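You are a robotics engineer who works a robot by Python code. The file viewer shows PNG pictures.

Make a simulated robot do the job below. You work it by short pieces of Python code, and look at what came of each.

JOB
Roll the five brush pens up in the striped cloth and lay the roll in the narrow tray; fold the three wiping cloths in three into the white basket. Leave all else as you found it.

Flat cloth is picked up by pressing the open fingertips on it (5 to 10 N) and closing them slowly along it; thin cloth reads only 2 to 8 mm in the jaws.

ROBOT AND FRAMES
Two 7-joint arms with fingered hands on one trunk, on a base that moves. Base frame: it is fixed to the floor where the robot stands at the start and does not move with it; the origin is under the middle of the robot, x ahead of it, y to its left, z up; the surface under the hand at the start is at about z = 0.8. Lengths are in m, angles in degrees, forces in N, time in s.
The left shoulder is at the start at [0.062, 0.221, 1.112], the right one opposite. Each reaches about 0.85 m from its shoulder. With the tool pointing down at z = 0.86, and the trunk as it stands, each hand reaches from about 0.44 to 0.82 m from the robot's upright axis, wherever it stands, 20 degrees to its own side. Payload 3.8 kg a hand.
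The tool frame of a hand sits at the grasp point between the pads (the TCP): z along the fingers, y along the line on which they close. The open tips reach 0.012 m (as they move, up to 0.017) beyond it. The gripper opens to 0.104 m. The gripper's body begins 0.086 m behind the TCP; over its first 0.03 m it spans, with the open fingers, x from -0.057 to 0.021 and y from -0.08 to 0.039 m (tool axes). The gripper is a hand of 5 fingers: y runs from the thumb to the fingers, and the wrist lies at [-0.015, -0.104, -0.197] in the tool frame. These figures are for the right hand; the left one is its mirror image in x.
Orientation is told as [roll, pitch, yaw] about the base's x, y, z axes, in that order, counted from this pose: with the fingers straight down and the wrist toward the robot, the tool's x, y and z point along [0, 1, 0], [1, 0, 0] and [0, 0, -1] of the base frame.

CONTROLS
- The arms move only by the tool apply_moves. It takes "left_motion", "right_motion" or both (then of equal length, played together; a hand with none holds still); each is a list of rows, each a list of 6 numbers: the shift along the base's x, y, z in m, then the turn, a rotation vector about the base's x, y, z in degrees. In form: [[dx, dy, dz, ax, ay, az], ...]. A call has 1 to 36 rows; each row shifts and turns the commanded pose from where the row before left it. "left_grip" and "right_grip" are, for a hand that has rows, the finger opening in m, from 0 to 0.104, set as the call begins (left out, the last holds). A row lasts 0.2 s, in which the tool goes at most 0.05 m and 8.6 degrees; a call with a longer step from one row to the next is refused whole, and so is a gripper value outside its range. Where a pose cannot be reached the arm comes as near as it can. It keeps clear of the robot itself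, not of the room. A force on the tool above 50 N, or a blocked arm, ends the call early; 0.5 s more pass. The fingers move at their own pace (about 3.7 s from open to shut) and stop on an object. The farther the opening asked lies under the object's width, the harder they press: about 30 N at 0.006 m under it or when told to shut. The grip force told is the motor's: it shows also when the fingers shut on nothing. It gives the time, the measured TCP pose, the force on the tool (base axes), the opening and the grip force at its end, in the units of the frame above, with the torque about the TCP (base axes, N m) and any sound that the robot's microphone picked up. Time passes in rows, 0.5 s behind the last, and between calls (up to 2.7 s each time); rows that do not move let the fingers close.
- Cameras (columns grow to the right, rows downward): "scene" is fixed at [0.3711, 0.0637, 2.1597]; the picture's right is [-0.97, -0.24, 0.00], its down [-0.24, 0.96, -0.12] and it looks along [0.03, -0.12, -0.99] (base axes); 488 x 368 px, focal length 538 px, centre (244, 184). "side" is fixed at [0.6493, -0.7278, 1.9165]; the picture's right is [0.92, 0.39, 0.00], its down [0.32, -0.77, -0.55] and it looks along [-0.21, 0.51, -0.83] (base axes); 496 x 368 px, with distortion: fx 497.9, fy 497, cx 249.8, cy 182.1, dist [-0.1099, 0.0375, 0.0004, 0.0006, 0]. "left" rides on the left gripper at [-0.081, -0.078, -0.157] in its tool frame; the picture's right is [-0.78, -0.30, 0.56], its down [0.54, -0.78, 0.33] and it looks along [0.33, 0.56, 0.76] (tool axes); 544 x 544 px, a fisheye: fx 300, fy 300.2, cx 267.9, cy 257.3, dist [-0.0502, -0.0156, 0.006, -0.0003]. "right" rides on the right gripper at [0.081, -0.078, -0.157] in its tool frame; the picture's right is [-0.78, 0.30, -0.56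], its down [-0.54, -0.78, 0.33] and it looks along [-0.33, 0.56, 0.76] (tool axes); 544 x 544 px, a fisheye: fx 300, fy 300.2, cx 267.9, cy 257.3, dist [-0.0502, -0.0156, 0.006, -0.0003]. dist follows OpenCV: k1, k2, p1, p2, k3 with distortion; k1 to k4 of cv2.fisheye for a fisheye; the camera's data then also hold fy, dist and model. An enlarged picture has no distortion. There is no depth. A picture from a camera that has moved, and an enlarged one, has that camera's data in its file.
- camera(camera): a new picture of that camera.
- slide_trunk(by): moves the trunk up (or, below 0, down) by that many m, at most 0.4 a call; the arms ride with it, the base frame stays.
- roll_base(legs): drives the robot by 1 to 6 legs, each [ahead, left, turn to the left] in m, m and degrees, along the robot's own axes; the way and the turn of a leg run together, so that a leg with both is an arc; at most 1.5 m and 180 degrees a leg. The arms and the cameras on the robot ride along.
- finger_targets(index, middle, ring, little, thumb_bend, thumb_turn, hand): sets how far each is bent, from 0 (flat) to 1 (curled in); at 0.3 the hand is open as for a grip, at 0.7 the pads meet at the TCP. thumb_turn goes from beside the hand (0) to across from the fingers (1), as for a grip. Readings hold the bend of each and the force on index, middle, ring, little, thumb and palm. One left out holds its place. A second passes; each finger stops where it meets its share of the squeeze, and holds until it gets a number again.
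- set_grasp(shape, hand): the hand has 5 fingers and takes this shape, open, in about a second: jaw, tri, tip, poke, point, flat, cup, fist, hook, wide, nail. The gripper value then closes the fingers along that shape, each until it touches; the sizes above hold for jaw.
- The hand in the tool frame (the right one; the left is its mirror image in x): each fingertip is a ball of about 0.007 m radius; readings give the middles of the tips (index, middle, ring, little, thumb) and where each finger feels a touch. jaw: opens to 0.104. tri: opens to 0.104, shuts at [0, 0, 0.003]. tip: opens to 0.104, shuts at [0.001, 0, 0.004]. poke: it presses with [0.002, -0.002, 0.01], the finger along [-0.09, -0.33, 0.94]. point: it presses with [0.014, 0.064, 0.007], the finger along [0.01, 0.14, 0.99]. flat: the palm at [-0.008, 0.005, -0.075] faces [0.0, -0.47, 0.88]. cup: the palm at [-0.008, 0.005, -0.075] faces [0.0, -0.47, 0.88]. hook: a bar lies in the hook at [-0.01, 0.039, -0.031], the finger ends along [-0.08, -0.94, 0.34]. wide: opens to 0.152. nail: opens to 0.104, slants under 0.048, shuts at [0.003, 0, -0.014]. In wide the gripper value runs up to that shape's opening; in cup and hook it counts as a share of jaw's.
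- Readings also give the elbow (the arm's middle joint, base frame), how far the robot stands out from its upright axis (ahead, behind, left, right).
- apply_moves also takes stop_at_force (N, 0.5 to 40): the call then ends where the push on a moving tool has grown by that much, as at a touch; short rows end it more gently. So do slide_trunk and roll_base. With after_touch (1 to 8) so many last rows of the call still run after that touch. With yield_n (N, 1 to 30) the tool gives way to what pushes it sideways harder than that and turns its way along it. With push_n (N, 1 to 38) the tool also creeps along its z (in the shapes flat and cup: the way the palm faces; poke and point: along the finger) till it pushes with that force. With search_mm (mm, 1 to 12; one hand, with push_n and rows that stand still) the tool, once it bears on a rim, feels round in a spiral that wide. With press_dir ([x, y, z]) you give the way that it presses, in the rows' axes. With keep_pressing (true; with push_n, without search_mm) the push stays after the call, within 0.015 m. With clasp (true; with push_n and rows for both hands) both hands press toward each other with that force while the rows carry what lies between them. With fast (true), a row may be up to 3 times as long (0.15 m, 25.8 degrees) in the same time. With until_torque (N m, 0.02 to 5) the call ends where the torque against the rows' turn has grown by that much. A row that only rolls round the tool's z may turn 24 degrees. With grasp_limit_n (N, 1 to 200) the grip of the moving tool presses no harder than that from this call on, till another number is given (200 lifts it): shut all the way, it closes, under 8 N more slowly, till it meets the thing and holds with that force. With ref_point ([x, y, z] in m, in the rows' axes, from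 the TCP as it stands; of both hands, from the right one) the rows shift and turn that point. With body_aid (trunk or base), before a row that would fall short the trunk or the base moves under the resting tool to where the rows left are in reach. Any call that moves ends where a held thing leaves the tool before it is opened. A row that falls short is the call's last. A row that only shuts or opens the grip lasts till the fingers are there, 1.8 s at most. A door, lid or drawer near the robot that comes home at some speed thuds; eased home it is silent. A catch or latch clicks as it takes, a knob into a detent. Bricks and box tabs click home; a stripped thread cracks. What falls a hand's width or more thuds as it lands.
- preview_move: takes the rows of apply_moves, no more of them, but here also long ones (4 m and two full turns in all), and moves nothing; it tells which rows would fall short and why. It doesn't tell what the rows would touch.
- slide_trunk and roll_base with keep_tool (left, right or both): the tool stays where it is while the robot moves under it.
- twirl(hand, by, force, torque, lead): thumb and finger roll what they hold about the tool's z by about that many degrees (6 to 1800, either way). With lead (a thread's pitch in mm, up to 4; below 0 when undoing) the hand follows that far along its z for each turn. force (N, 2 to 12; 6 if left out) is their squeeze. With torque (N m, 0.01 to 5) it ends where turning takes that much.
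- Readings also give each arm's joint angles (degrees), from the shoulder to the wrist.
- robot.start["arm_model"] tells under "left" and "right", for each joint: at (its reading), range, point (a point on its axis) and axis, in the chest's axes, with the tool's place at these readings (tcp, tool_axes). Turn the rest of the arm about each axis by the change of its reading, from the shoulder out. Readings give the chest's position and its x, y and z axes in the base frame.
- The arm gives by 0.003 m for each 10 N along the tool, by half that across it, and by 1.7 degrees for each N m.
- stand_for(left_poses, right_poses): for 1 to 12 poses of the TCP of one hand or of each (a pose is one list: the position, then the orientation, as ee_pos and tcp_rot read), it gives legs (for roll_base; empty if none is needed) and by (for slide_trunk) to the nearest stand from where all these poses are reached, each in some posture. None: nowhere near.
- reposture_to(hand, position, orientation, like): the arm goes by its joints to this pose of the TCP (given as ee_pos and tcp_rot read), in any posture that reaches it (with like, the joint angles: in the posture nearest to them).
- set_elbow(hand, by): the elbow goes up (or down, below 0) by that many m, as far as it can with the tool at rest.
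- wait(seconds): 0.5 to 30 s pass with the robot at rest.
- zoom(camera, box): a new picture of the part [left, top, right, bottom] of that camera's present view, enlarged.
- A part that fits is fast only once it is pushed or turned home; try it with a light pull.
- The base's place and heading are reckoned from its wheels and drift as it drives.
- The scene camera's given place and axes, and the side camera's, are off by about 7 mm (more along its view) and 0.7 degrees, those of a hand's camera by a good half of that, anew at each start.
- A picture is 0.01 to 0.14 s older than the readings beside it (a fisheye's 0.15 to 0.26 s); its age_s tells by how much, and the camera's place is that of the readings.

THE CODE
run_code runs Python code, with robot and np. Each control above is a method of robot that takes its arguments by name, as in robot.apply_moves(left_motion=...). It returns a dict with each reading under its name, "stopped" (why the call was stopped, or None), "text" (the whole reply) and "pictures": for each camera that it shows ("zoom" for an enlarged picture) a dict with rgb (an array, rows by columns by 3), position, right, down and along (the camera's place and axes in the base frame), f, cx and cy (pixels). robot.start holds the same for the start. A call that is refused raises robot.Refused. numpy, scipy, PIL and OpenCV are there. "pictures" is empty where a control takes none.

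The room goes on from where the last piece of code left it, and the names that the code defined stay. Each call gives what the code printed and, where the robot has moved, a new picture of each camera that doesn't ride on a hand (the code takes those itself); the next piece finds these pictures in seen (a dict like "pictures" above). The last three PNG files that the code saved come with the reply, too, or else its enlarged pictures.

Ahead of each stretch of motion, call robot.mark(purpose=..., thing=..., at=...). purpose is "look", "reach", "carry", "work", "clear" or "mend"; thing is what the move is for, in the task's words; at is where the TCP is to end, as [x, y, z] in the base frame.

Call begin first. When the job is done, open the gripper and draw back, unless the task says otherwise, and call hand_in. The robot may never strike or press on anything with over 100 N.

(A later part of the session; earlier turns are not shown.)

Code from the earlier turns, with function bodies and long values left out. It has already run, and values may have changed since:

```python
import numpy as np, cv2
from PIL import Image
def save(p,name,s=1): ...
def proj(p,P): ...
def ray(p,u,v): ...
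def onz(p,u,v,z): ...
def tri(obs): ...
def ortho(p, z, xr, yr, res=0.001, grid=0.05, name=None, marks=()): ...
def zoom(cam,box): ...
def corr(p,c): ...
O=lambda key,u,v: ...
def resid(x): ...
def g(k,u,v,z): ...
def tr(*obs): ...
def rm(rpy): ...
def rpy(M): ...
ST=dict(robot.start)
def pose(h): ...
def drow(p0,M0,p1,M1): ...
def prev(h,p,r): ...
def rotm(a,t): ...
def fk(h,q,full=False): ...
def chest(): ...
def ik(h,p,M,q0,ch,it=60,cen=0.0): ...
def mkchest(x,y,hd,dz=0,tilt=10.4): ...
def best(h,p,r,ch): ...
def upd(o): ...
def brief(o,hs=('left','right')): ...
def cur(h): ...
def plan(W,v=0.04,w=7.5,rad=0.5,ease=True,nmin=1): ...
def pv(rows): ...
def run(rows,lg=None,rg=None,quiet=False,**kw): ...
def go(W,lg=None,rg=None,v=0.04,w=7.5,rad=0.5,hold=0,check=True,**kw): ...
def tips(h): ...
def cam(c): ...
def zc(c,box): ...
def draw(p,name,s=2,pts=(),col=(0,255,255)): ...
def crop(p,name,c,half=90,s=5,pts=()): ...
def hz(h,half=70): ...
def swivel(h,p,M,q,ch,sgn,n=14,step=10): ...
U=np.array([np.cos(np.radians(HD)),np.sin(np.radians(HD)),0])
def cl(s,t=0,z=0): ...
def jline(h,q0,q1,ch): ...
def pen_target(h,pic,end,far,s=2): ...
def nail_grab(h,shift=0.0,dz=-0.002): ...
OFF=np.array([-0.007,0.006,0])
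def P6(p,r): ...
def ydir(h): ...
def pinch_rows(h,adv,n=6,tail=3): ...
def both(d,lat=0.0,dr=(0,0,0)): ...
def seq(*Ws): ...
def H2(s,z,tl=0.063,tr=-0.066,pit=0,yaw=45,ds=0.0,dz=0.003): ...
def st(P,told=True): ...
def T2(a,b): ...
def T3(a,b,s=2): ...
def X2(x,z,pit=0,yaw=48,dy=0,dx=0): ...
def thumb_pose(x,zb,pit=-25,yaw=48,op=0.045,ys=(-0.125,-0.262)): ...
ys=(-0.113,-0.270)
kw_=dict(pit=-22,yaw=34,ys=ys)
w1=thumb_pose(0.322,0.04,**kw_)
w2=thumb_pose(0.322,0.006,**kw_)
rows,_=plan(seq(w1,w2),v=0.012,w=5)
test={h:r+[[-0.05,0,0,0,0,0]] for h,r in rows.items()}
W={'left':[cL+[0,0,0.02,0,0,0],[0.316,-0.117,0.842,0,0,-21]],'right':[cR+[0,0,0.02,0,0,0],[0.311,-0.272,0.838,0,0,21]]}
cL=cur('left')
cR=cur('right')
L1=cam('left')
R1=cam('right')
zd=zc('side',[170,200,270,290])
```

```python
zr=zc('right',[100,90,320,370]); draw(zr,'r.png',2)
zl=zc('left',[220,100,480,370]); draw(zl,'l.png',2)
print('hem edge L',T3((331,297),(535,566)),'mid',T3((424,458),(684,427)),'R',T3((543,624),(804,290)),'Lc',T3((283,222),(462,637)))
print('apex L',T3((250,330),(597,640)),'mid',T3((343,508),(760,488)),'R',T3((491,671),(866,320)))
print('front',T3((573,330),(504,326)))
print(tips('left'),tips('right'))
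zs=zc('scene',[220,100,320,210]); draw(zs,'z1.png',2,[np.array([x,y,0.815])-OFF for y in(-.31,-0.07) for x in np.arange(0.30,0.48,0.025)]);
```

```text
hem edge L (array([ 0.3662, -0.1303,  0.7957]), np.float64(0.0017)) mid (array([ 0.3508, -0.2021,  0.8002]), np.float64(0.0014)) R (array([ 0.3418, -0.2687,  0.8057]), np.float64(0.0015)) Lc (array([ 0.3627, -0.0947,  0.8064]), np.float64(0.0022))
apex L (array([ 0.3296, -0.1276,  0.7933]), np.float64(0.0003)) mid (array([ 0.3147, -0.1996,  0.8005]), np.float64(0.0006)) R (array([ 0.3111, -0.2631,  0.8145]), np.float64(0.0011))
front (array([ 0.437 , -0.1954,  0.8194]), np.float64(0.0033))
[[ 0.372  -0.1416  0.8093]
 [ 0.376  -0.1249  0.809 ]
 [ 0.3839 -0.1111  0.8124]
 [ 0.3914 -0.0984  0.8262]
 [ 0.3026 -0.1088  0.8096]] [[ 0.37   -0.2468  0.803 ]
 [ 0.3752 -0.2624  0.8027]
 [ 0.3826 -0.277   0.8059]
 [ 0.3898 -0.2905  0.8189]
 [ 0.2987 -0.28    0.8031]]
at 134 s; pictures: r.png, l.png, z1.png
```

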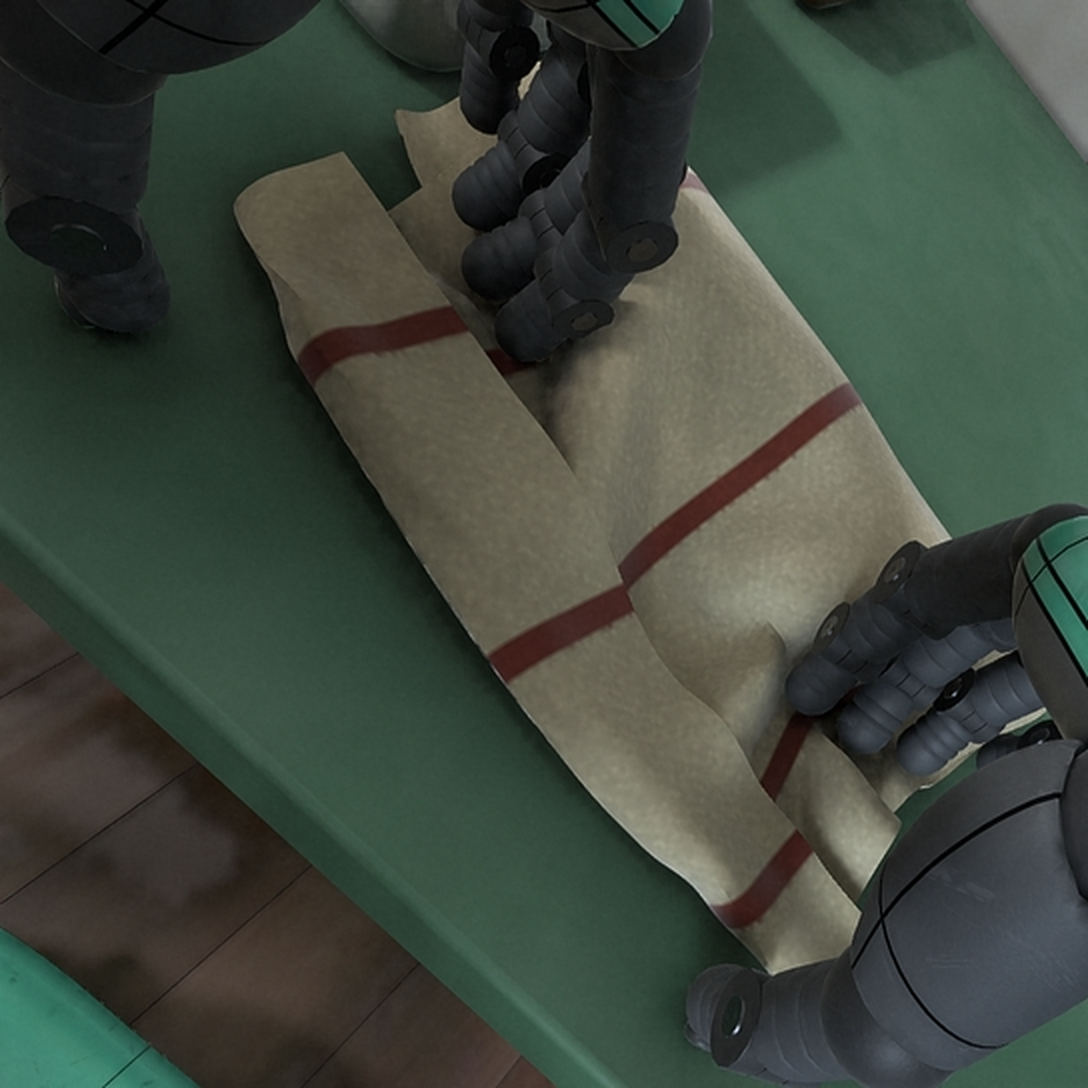

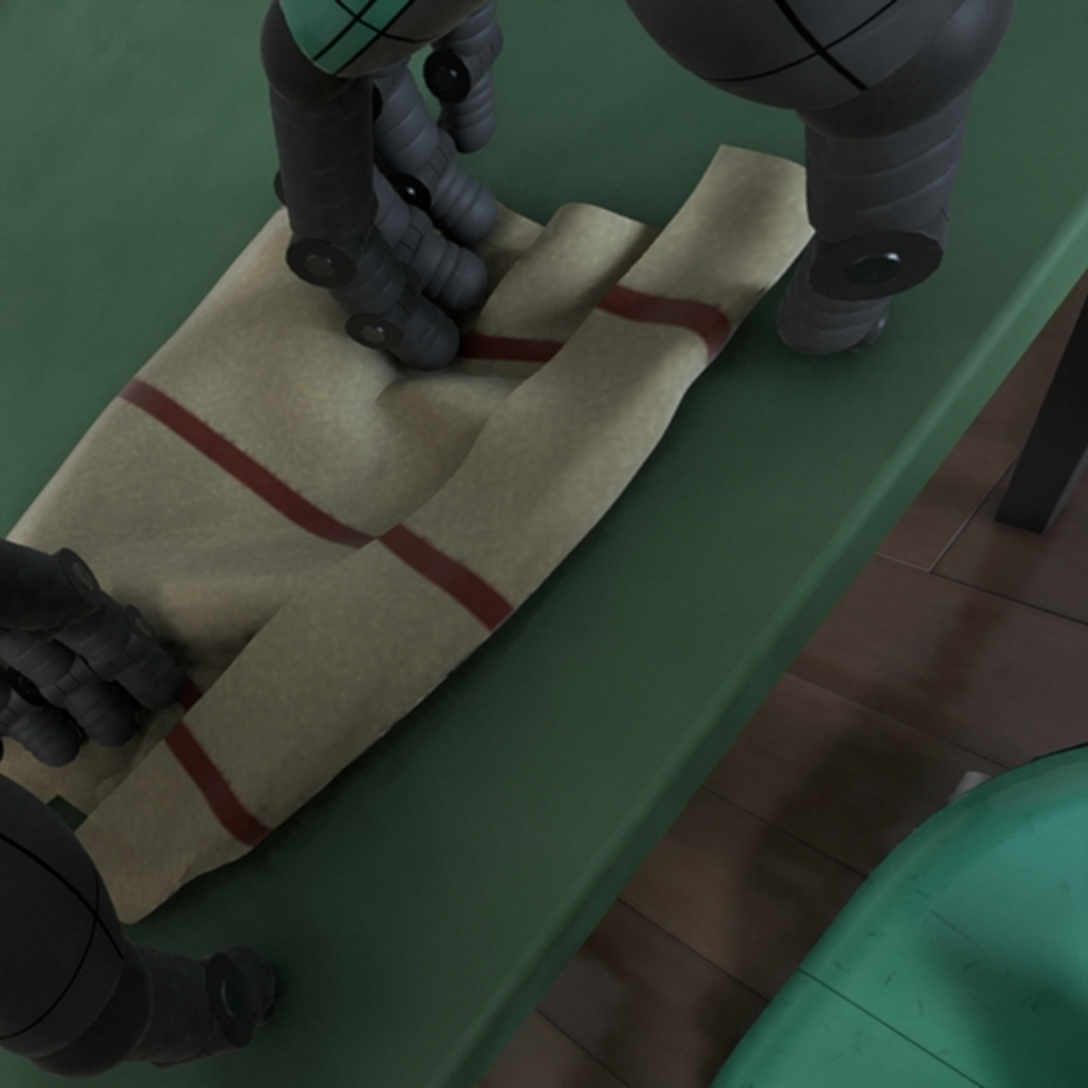

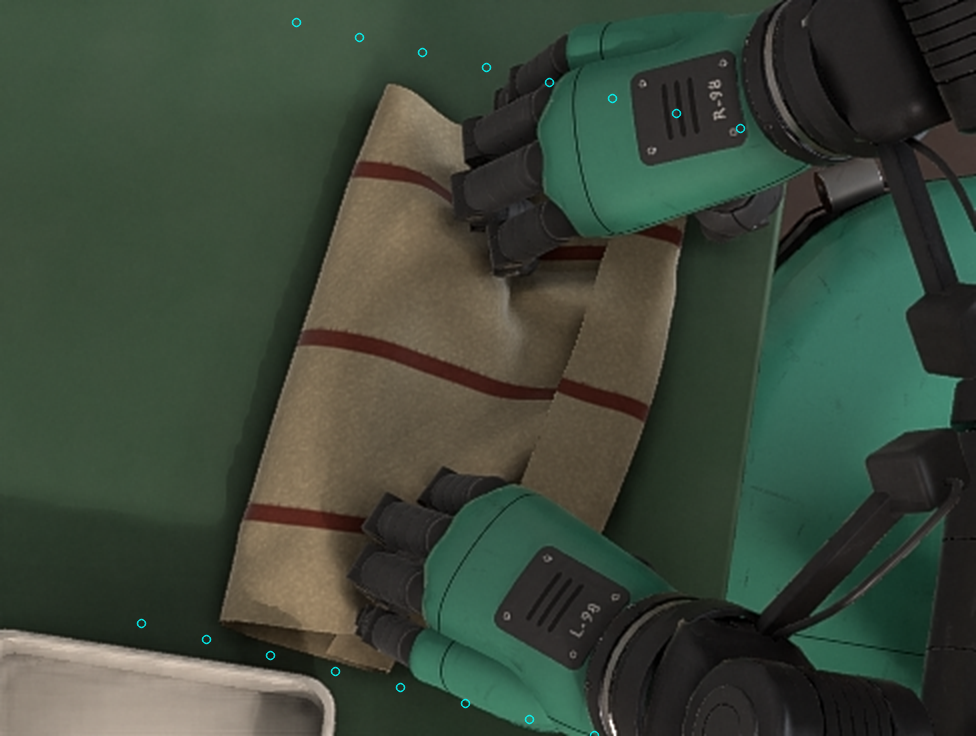

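```python
print(cur('left'),cur('right'))
a=zc('scene',[220,100,320,210]); b=zc('side',[170,200,270,290])
```

```text
[  0.3384  -0.1224   0.8128  -0.3     -0.3    -21.    ] [ 0.3366 -0.2654  0.8063  0.2     0.     20.6   ]
at 134 s; pictures: 277_zoom.png, 278_zoom.png
```

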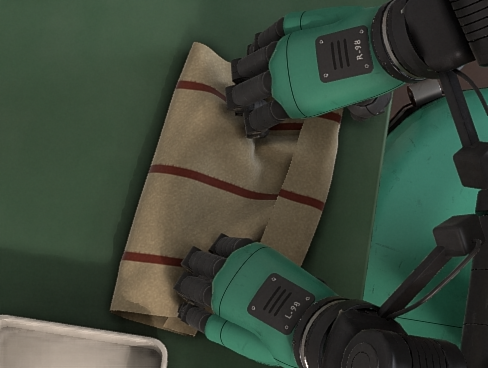

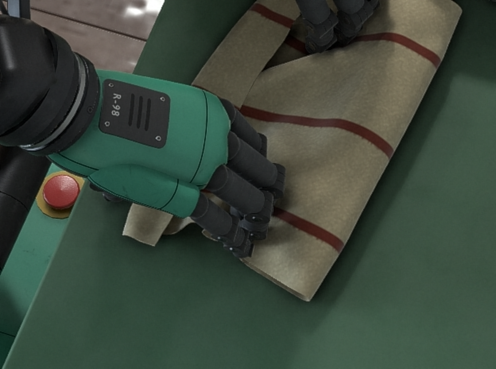

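```python
L1=cam('left'); R1=cam('right'); S=cam('scene'); D=cam('side')
draw(L1,'a.png',2); draw(R1,'b.png',2)
im=np.vstack([draw(S,None,2)[:, :976],draw(D,None,2)[:, :976]]); Image.fromarray(im).save('c.png')
```

```text
at 134 s; pictures: a.png, b.png, c.png
```

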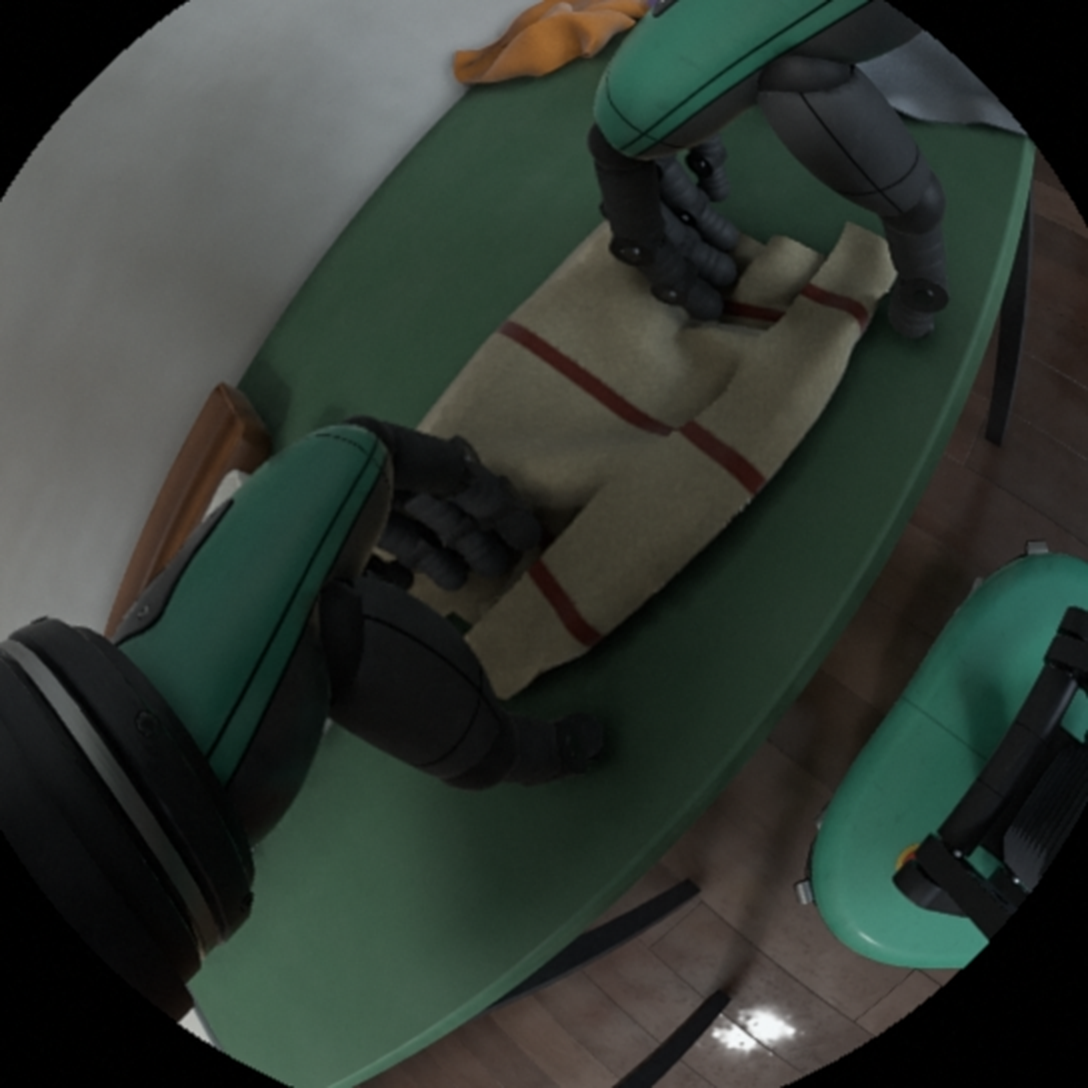

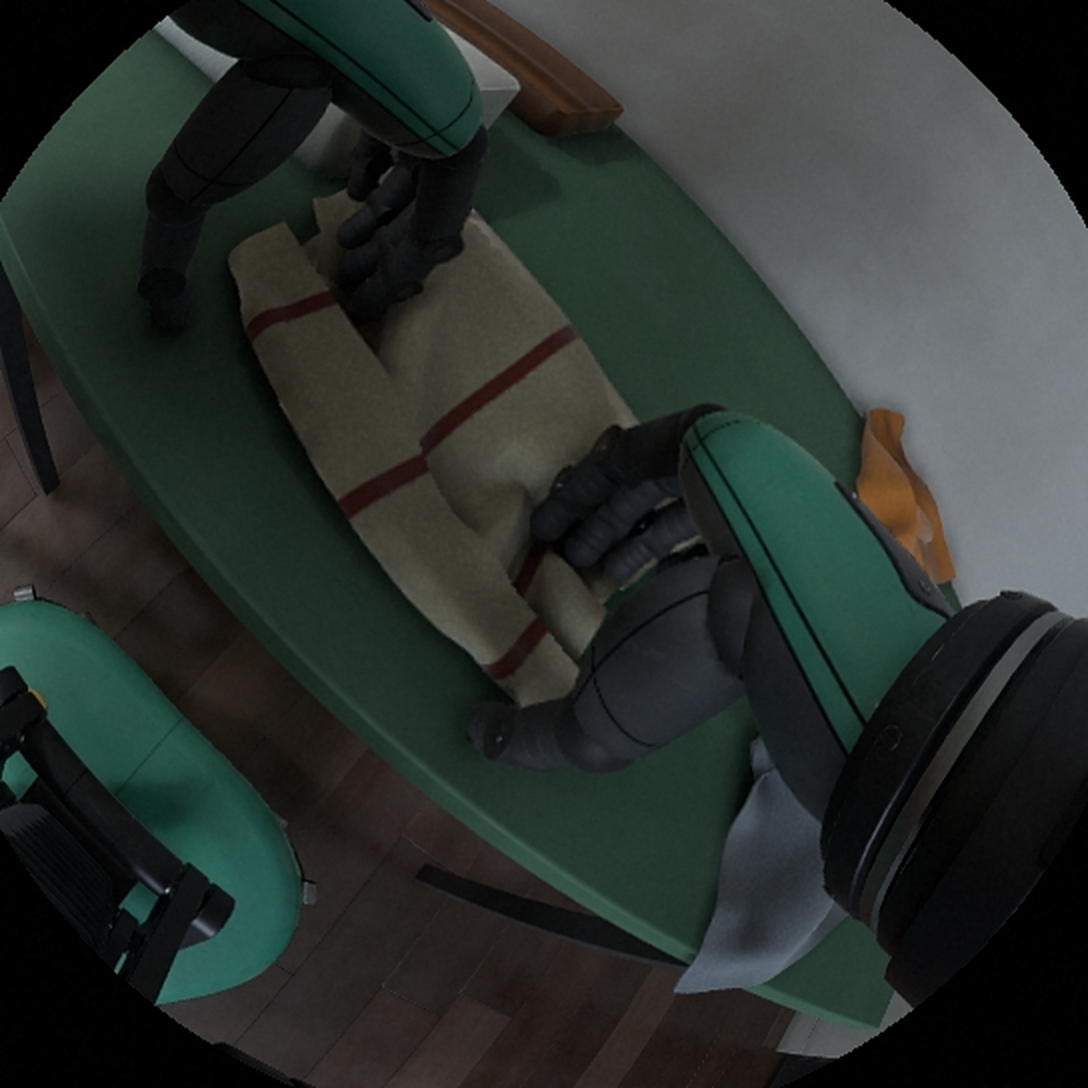

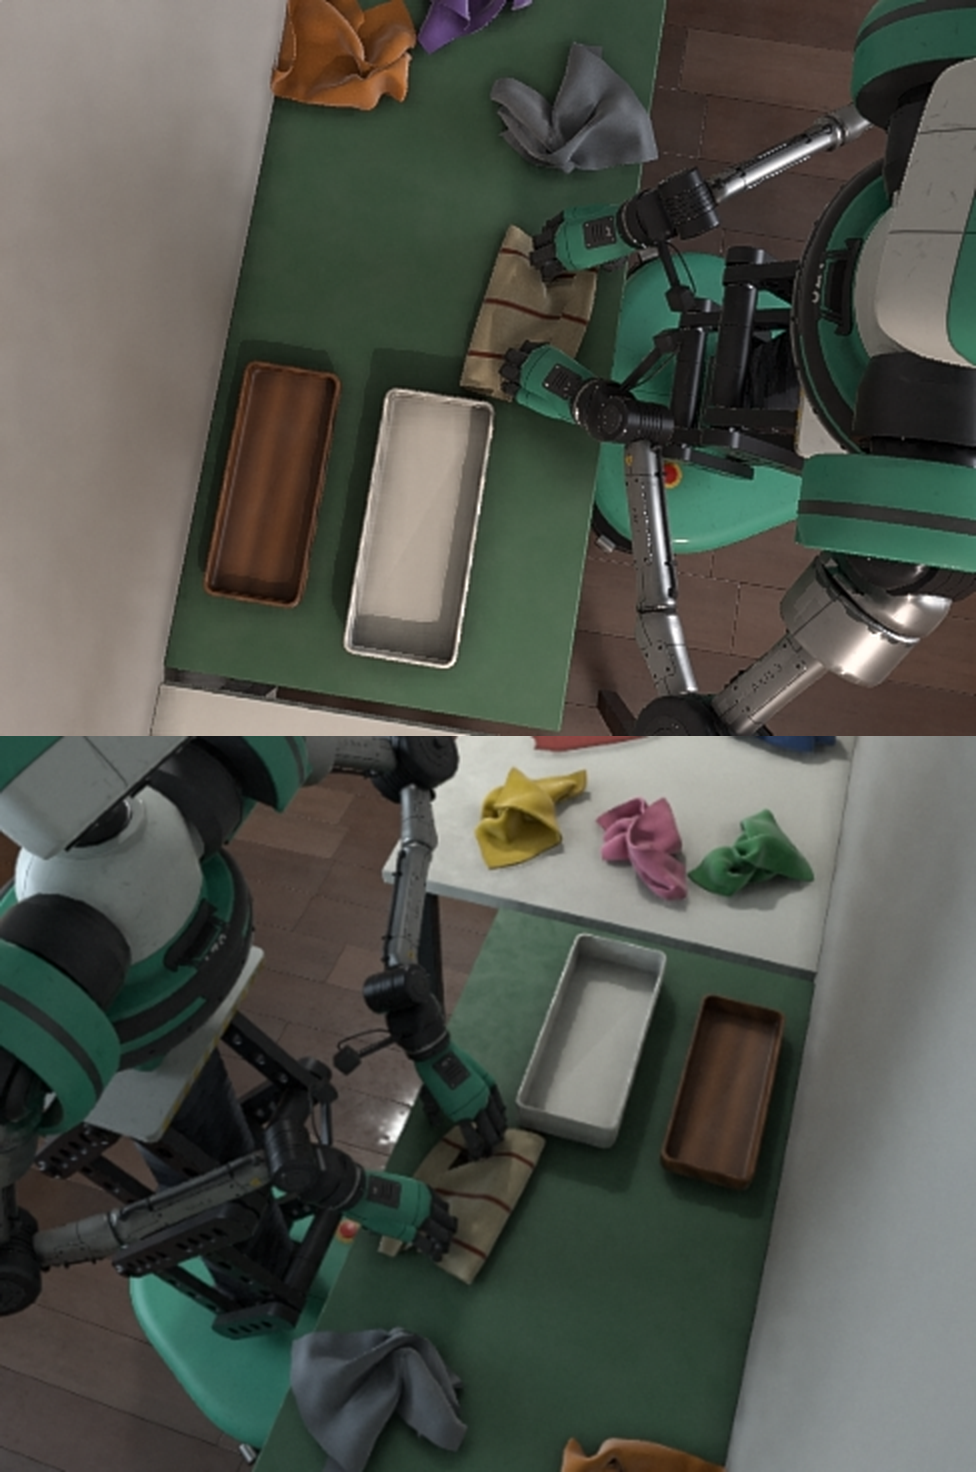

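```python
print(tips('left')); print(tips('right'))
for d in (0.02,0.035,0.05,0.07):
    W=both((-d,0,0.0025))
    rows,_=plan({h:[W[h]] for h in W},v=0.01)
    print(d,pv(rows))
print(ST['left_joint angles'],ST['right_joint angles'])
a=zoom('left',[200,200,360,360]); b=zoom('right',[200,200,360,360]); c=zoom('right',[100,80,240,220])
```

```text
[[ 0.372  -0.1416  0.8093]
 [ 0.376  -0.1249  0.809 ]
 [ 0.3839 -0.1111  0.8124]
 [ 0.3914 -0.0984  0.8262]
 [ 0.3026 -0.1088  0.8096]]
[[ 0.37   -0.2468  0.803 ]
 [ 0.3752 -0.2624  0.8027]
 [ 0.3826 -0.277   0.8059]
 [ 0.3898 -0.2905  0.8189]
 [ 0.2987 -0.28    0.8031]]
preview 4 rows: every row is in reach
0.02 True
preview 5 rows: every row is in reach
0.035 True
preview 7 rows: every row is in reach
0.05 True
preview 9 rows: every row is in reach
0.07 True
[42.5, 53.4, -87.6, 126.6, 8.7, -58.1, 65.0] [-16.6, 21.1, -31.4, 127.4, -7.5, -65.4, 24.1]
at 134 s; pictures: scene, side, 287_zoom.png, 288_zoom.png, 289_zoom.png
```

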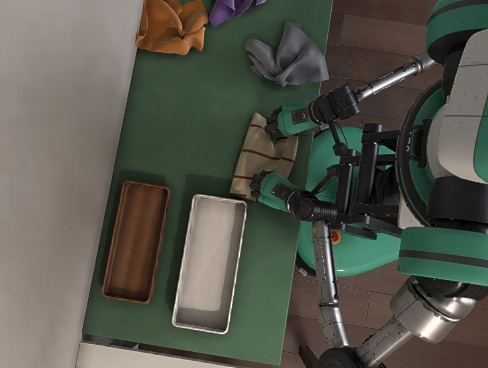

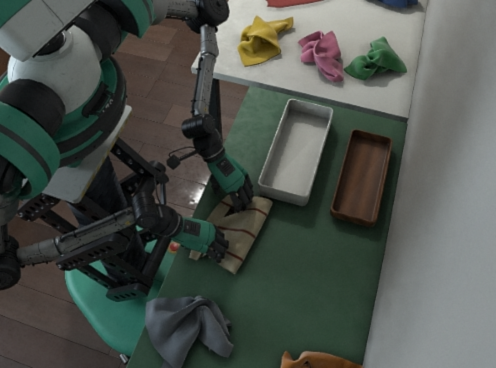

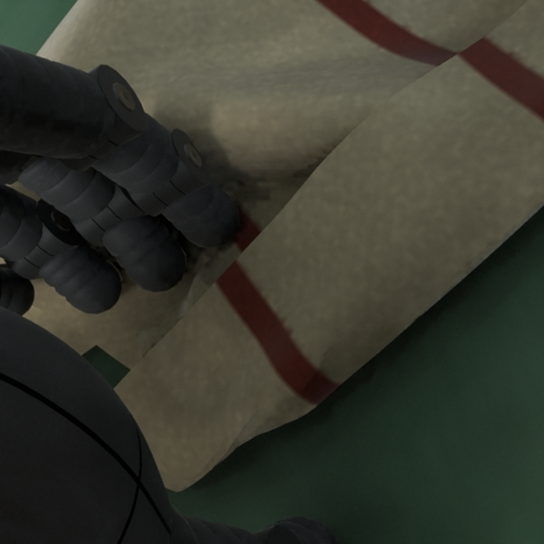

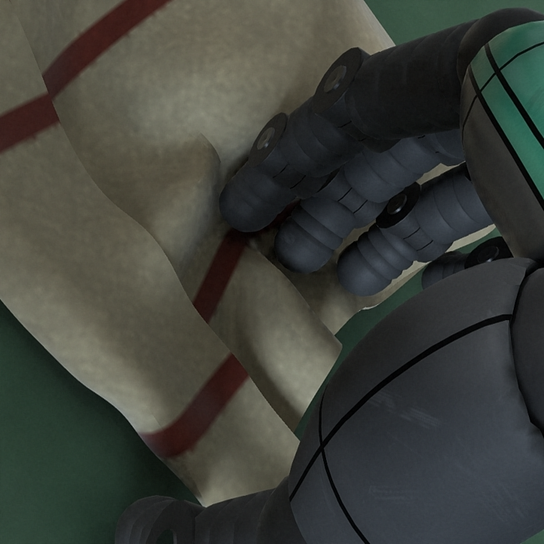

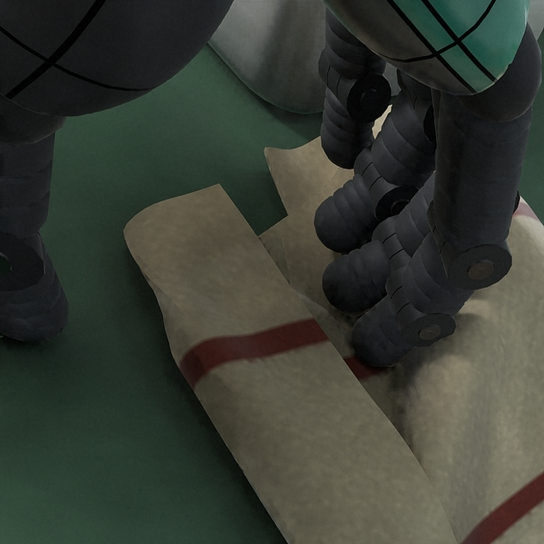

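```python
robot.mark(purpose='work',thing='striped cloth',at=[0.312,-0.125,0.815])
rows={'left':[[0,0,0.002,0,0,0]]+[list(-U*0.0045)+[0,0,0]]*6}
o=run(rows)
a=zoom('left',[200,200,400,400]); c=zoom('right',[80,80,260,260])
```

```text
t 135.7 stopped: None
  left p [0.312, -0.1253, 0.8137] r [0.0, -0.2, -20.9] F [1.8, 0.1, 3.3] gap 0.0616 gf 0.0 ff [0.0, 0.0, 0.0, 0.0, 0.1, 0.0] q [39.5, 54.5, -88.4, 130.4, 4.3, -60.7, 67.0]
  | left joints allow a turn about the tool's z of: [250.0, -70.0]
at 136 s; pictures: scene, side, 292_zoom.png, 293_zoom.png
```

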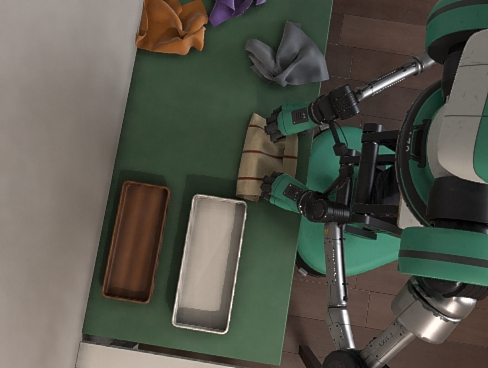

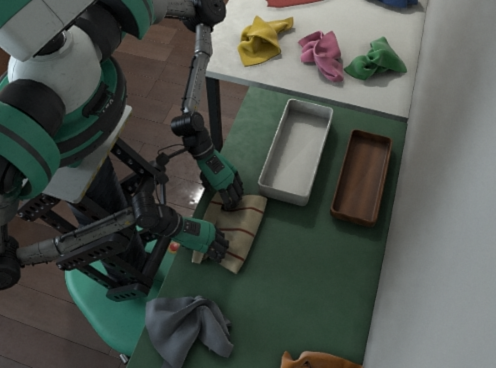

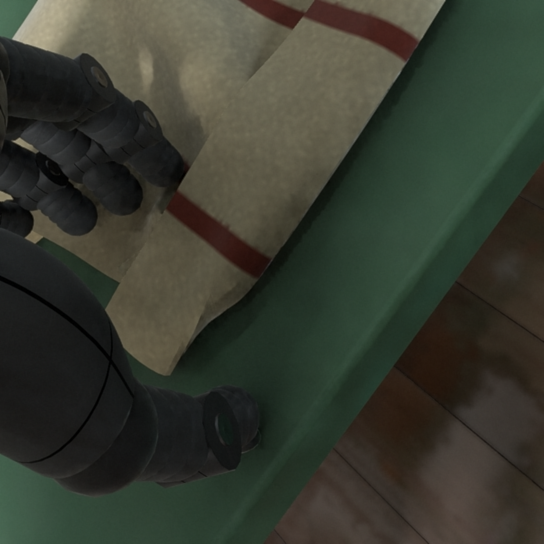

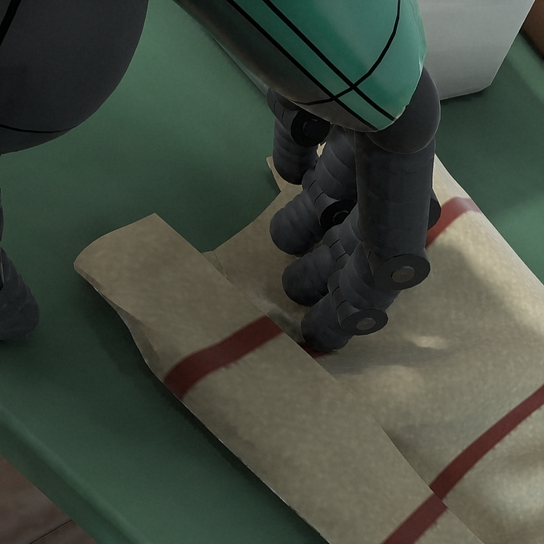

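```python
robot.mark(purpose='work',thing='striped cloth',at=[0.312,-0.125,0.817])
o=run({'left':[[0,0,0.003,0,0,0],[0]*6]})
a=zoom('left',[200,200,400,400]); c=zoom('right',[80,80,260,260])
print(tips('left'))
```

```text
t 136.5 stopped: None
  left p [0.3117, -0.1251, 0.8154] r [0.0, 0.2, -20.9] F [0.7, 0.1, -0.3] gap 0.0616 gf 0.1 ff [0.0, 0.1, 0.0, 0.0, 0.0, 0.0] q [39.7, 54.6, -88.3, 130.7, 5.1, -61.1, 66.7]
  | left joints allow a turn about the tool's z of: [250.0, -70.0]
[[ 0.3453 -0.1442  0.8116]
 [ 0.3501 -0.1286  0.811 ]
 [ 0.3572 -0.1137  0.8148]
 [ 0.3648 -0.1012  0.8287]
 [ 0.2759 -0.1115  0.8125]]
at 137 s; pictures: scene, side, 296_zoom.png, 297_zoom.png
```

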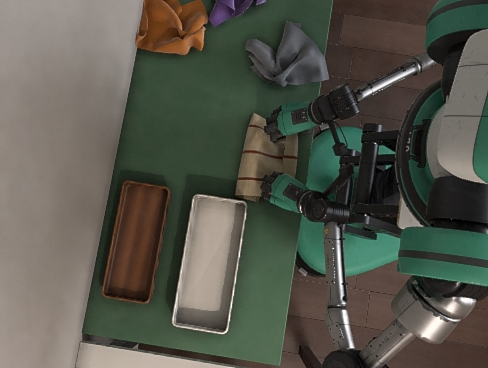

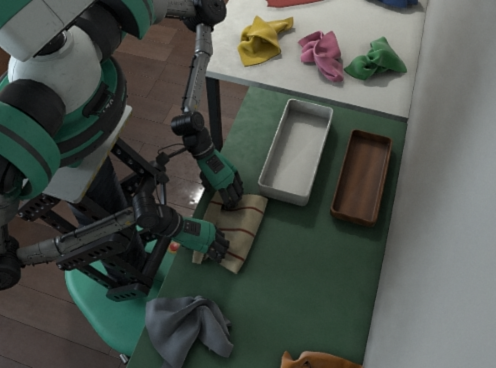

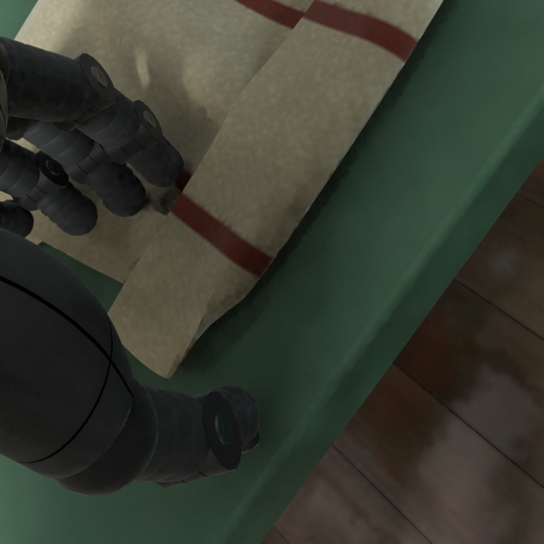

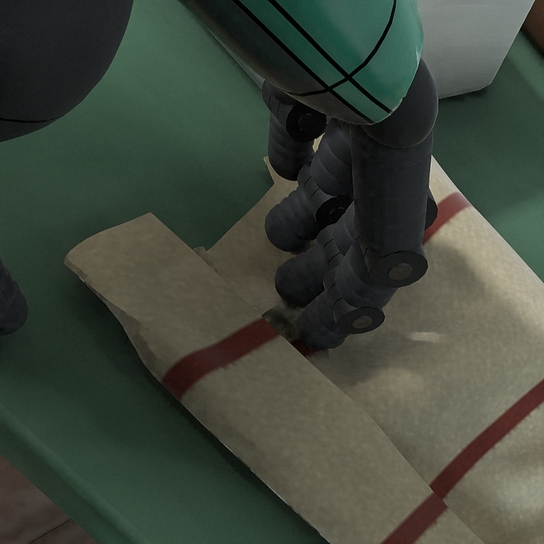

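```python
X,e=tri([(a,176,203),(c,270,326)]); print(X,e)
X,e=tri([(a,160,163),(c,320,328)]); print('index',X,e)
X,e=tri([(a,265,266),(c,172,390)]); print('apex',X,e)
X,e=tri([(a,107,314),(c,151,213)]); print('corner',X,e)
X,e=tri([(a,310,10),(c,438,500)]); print('mid',X,e)
X,e=tri([(a,183,181),(c,303,348)]); print('stripe below',X,e)
```

```text
[ 0.3394 -0.1342  0.7978] [0.0022 0.0022]
index [ 0.3535 -0.1401  0.7984] [0.0029 0.0029]
apex [ 0.3052 -0.1389  0.7918] [0.0013 0.0013]
corner [ 0.3309 -0.0943  0.8011] [0.0019 0.0019]
mid [ 0.3417 -0.2064  0.8038] [0.0019 0.0019]
stripe below [ 0.3512 -0.1388  0.7862] [0.0025 0.0025]
at 137 s; pictures: none, as the robot has not moved
```

```python
robot.mark(purpose='work',thing='striped cloth',at=[0.282,-0.118,0.815])
rows={'left':[[-0.004,0.0025,0,0,0,0]]*3+[[-0.0045,0,0,0,0,0]]*4}
print(pv(rows))
o=run(rows)
a=zoom('left',[200,200,400,400]); c=zoom('right',[60,60,260,260])
```

```text
preview 7 rows: every row is in reach
True
t 138.2 stopped: None
  left p [0.2815, -0.1173, 0.8153] r [-0.1, 0.1, -20.8] F [0.6, -0.2, -0.3] gap 0.062 gf 0.1 ff [0.0, 0.0, 0.0, 0.0, 0.0, 0.0] q [36.3, 58.1, -89.5, 134.8, -0.1, -61.6, 68.8]
  | left joints allow a turn about the tool's z of: [280.0, -90.0]
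at 138 s; pictures: scene, side, 301_zoom.png, 302_zoom.png
```

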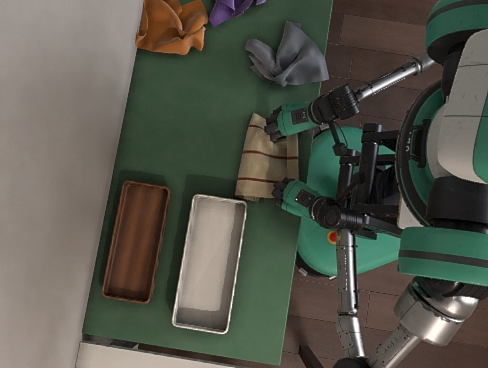

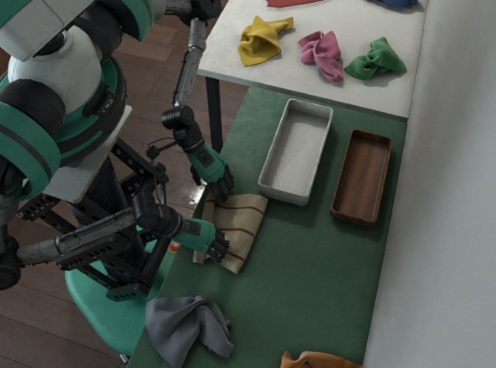

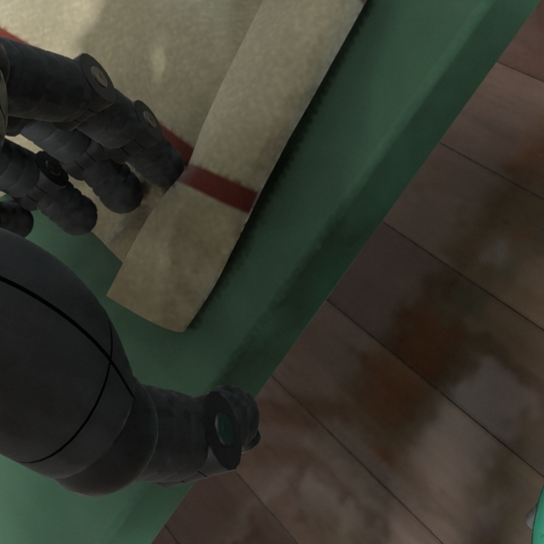

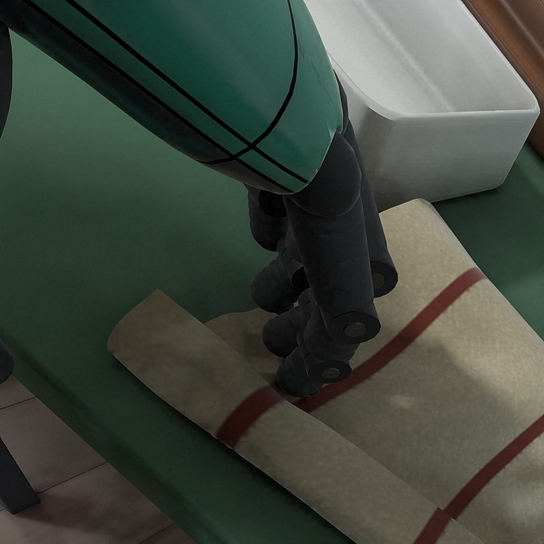

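```python
robot.mark(purpose='work',thing='striped cloth',at=[0.252,-0.118,0.823])
rows={'left':[[-0.005,0,0.001,0,0,0]]*2+[[-0.005,0,0.0015,0,0,0]]*4}
if pv(rows):
    o=run(rows)
a=zoom('left',[200,200,400,400]); c=zoom('right',[40,60,260,280])
```

```text
preview 6 rows: every row is in reach
t 140.0 stopped: None
  left p [0.2517, -0.1173, 0.8233] r [-0.1, 0.1, -20.8] F [0.6, -0.2, -0.4] gap 0.062 gf 0.1 ff [0.1, 0.0, 0.1, 0.1, 0.0, 0.1] q [33.0, 60.3, -90.7, 139.5, -4.9, -64.1, 70.4]
  | left joints allow a turn about the tool's z of: [290.0, -90.0]
at 140 s; pictures: scene, side, 306_zoom.png, 307_zoom.png
```

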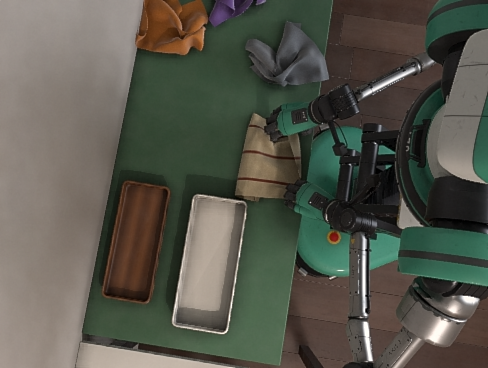

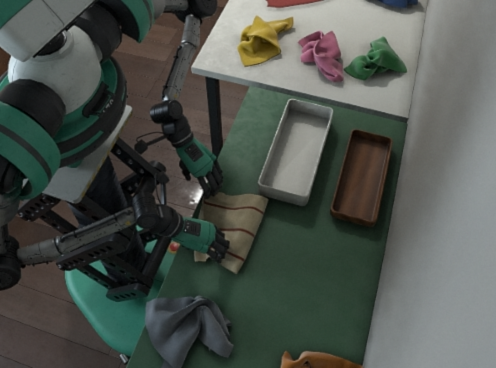

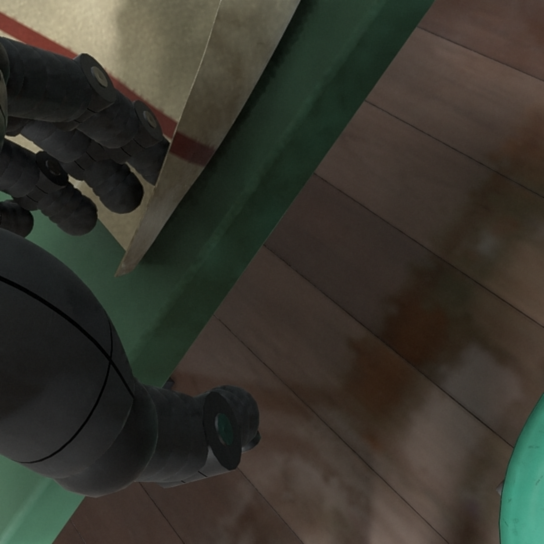

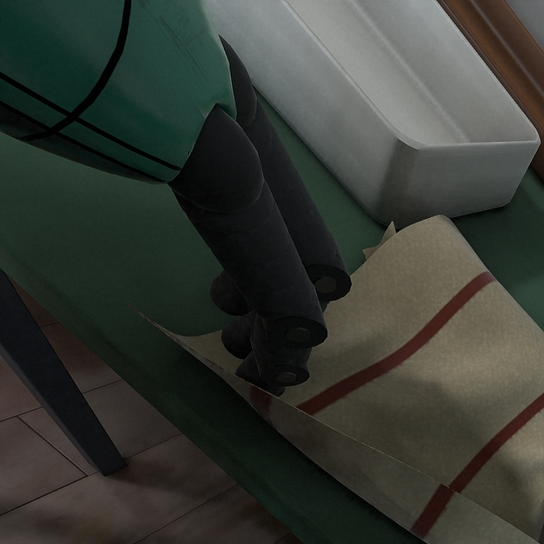

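```python
L1=cam('left'); R1=cam('right')
draw(L1,'a.png',2); draw(R1,'b.png',2)
for h,d in(('left',0.02),('left',0.03),('right',0.06),('right',0.08),('right',0.095)):
    print(h,d,pv({h:[[-d/5,0,0,0,0,0]]*5}))
print(robot.start['arm_model']['left'])
```

```text
preview 5 rows: every row is in reach
left 0.02 True
preview 5 rows: every row is in reach
left 0.03 True
preview 5 rows: every row is in reach
right 0.06 True
preview 5 rows: every row is in reach
right 0.08 True
preview 5 rows: every row is in reach
right 0.095 True
{'at': [74.15, 34.43, -55.71, 112.37, 41.74, -97.4, 58.25], 'range': [[-66.0, 170.0], [-23.0, 147.0], [-147.0, 147.0], [2.0, 144.0], [-164.0, 164.0], [-115.0, 115.0], [-172.0, 172.0]], 'point': [[0.0397, 0.1521, 0.0002], [0.0397, 0.2212, 0.0002], [0.1092, 0.2707, -0.0195], [0.2893, 0.3661, -0.0533], [0.3446, 0.2851, -0.0055], [0.4016, 0.0966, 0.0991], [0.442, 0.0964, 0.0617]], 'axis': [[0.0, -1.0, 0.0], [0.2729, 0.0, 0.962], [-0.7936, -0.5653, 0.2251], [0.0809, -0.4648, -0.8817], [-0.2556, 0.8454, -0.469], [-0.581, -0.5221, -0.6244], [-0.7334, 0.0031, 0.6798]], 'slides': [False, False, False, False, False, False, False], 'tcp': [0.5392, 0.0811, -0.0766], 'tool_axes': [[0.0055, 1.0, 0.0013], [0.9843, -0.0057, 0.1766], [0.1766, 0.0003, -0.9843]]}
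at 140 s; pictures: scene, side, a.png, b.png
```

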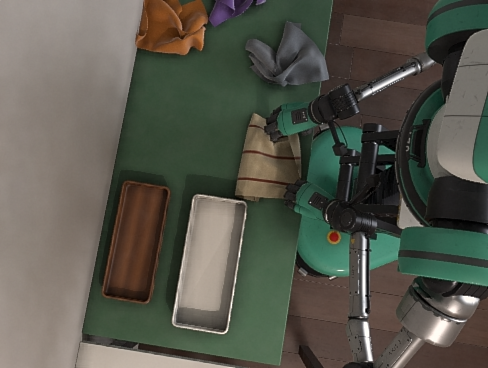

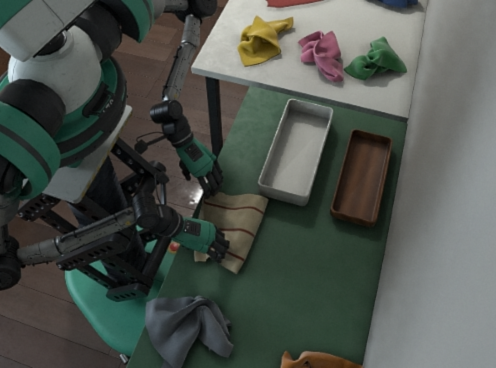

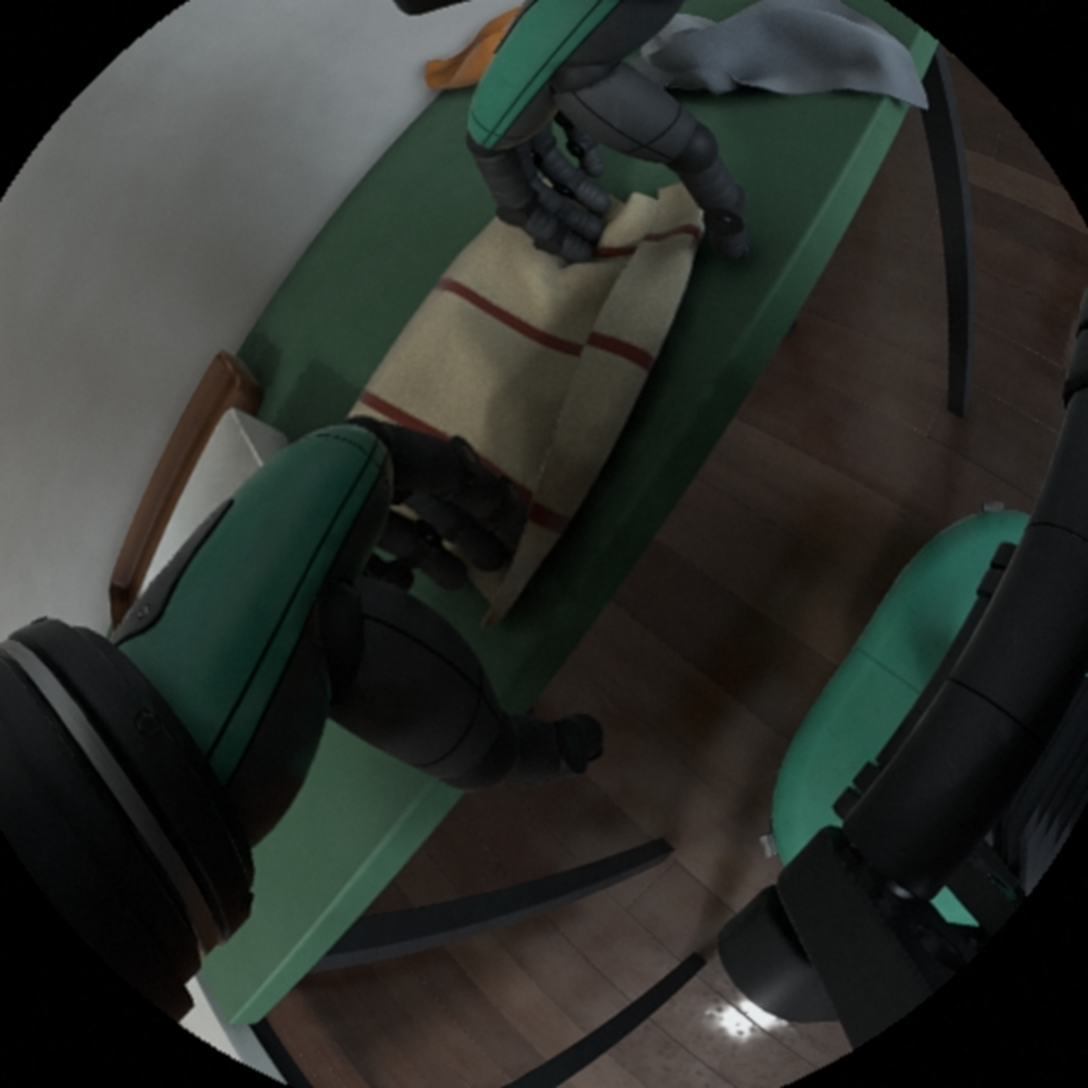

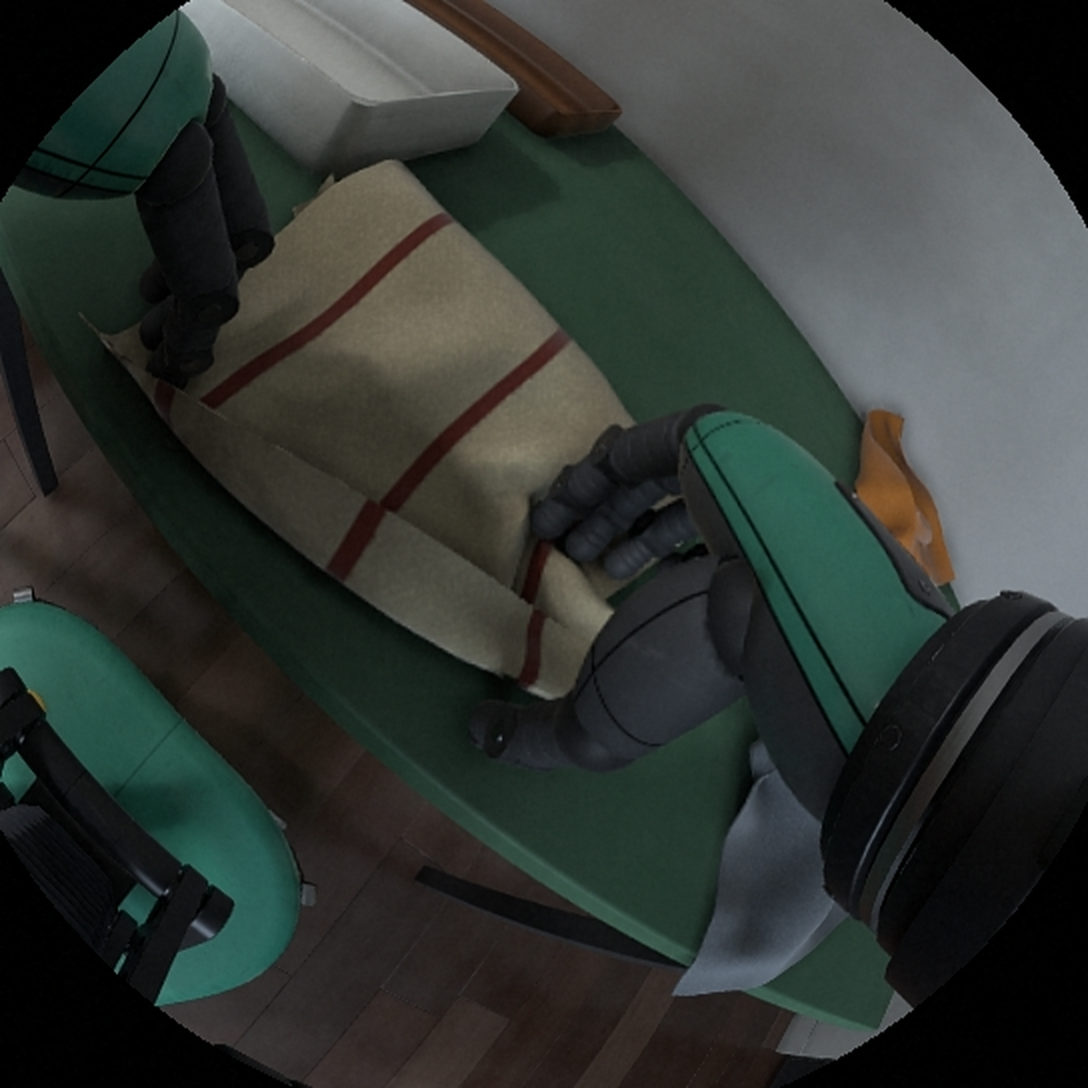

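```python
robot.mark(purpose='work',thing='striped cloth',at=[0.240,-0.122,0.813])
o=run({'left':[[-0.005,-0.002,-0.002,0,0,0],[-0.005,-0.002,-0.004,0,0,0],[-0.002,-0.001,-0.003,0,0,0],[0,0,-0.002,0,0,0]]})
robot.mark(purpose='work',thing='striped cloth',at=[0.295,-0.255,0.812])
rows={'right':[[0,0,0.005,0,0,0]]+[[-0.005,0.002,0.0003,0,0,0]]*5+[[-0.005,0,0,0,0,0]]*4}
if pv(rows): o=run(rows)
L1=cam('left'); R1=cam('right')
draw(L1,'a.png',2); draw(R1,'b.png',2)
```

```text
t 141.6 stopped: None
  left p [0.2397, -0.1224, 0.8132] r [-0.1, -0.1, -20.8] F [-0.2, 0.1, 1.9] gap 0.0616 gf 0.0 ff [0.0, 0.1, 0.0, 0.0, 0.0, 0.1] q [32.3, 59.1, -93.4, 138.4, -8.7, -64.4, 72.6]
  | left joints allow a turn about the tool's z of: [290.0, -90.0]
preview 10 rows: every row is in reach
t 144.0 stopped: None
  right p [0.2924, -0.2557, 0.8109] r [0.1, 0.0, 20.7] F [-0.5, 0.2, 0.0] gap 0.0612 gf 0.0 ff [0.0, 0.0, 0.0, 0.1, 0.0, 0.0] q [-23.7, 21.5, -34.8, 132.1, -15.0, -64.9, 26.8]
  | right joints allow a turn about the tool's z of: [20.0, -290.0]
at 144 s; pictures: scene, side, a.png, b.png
```

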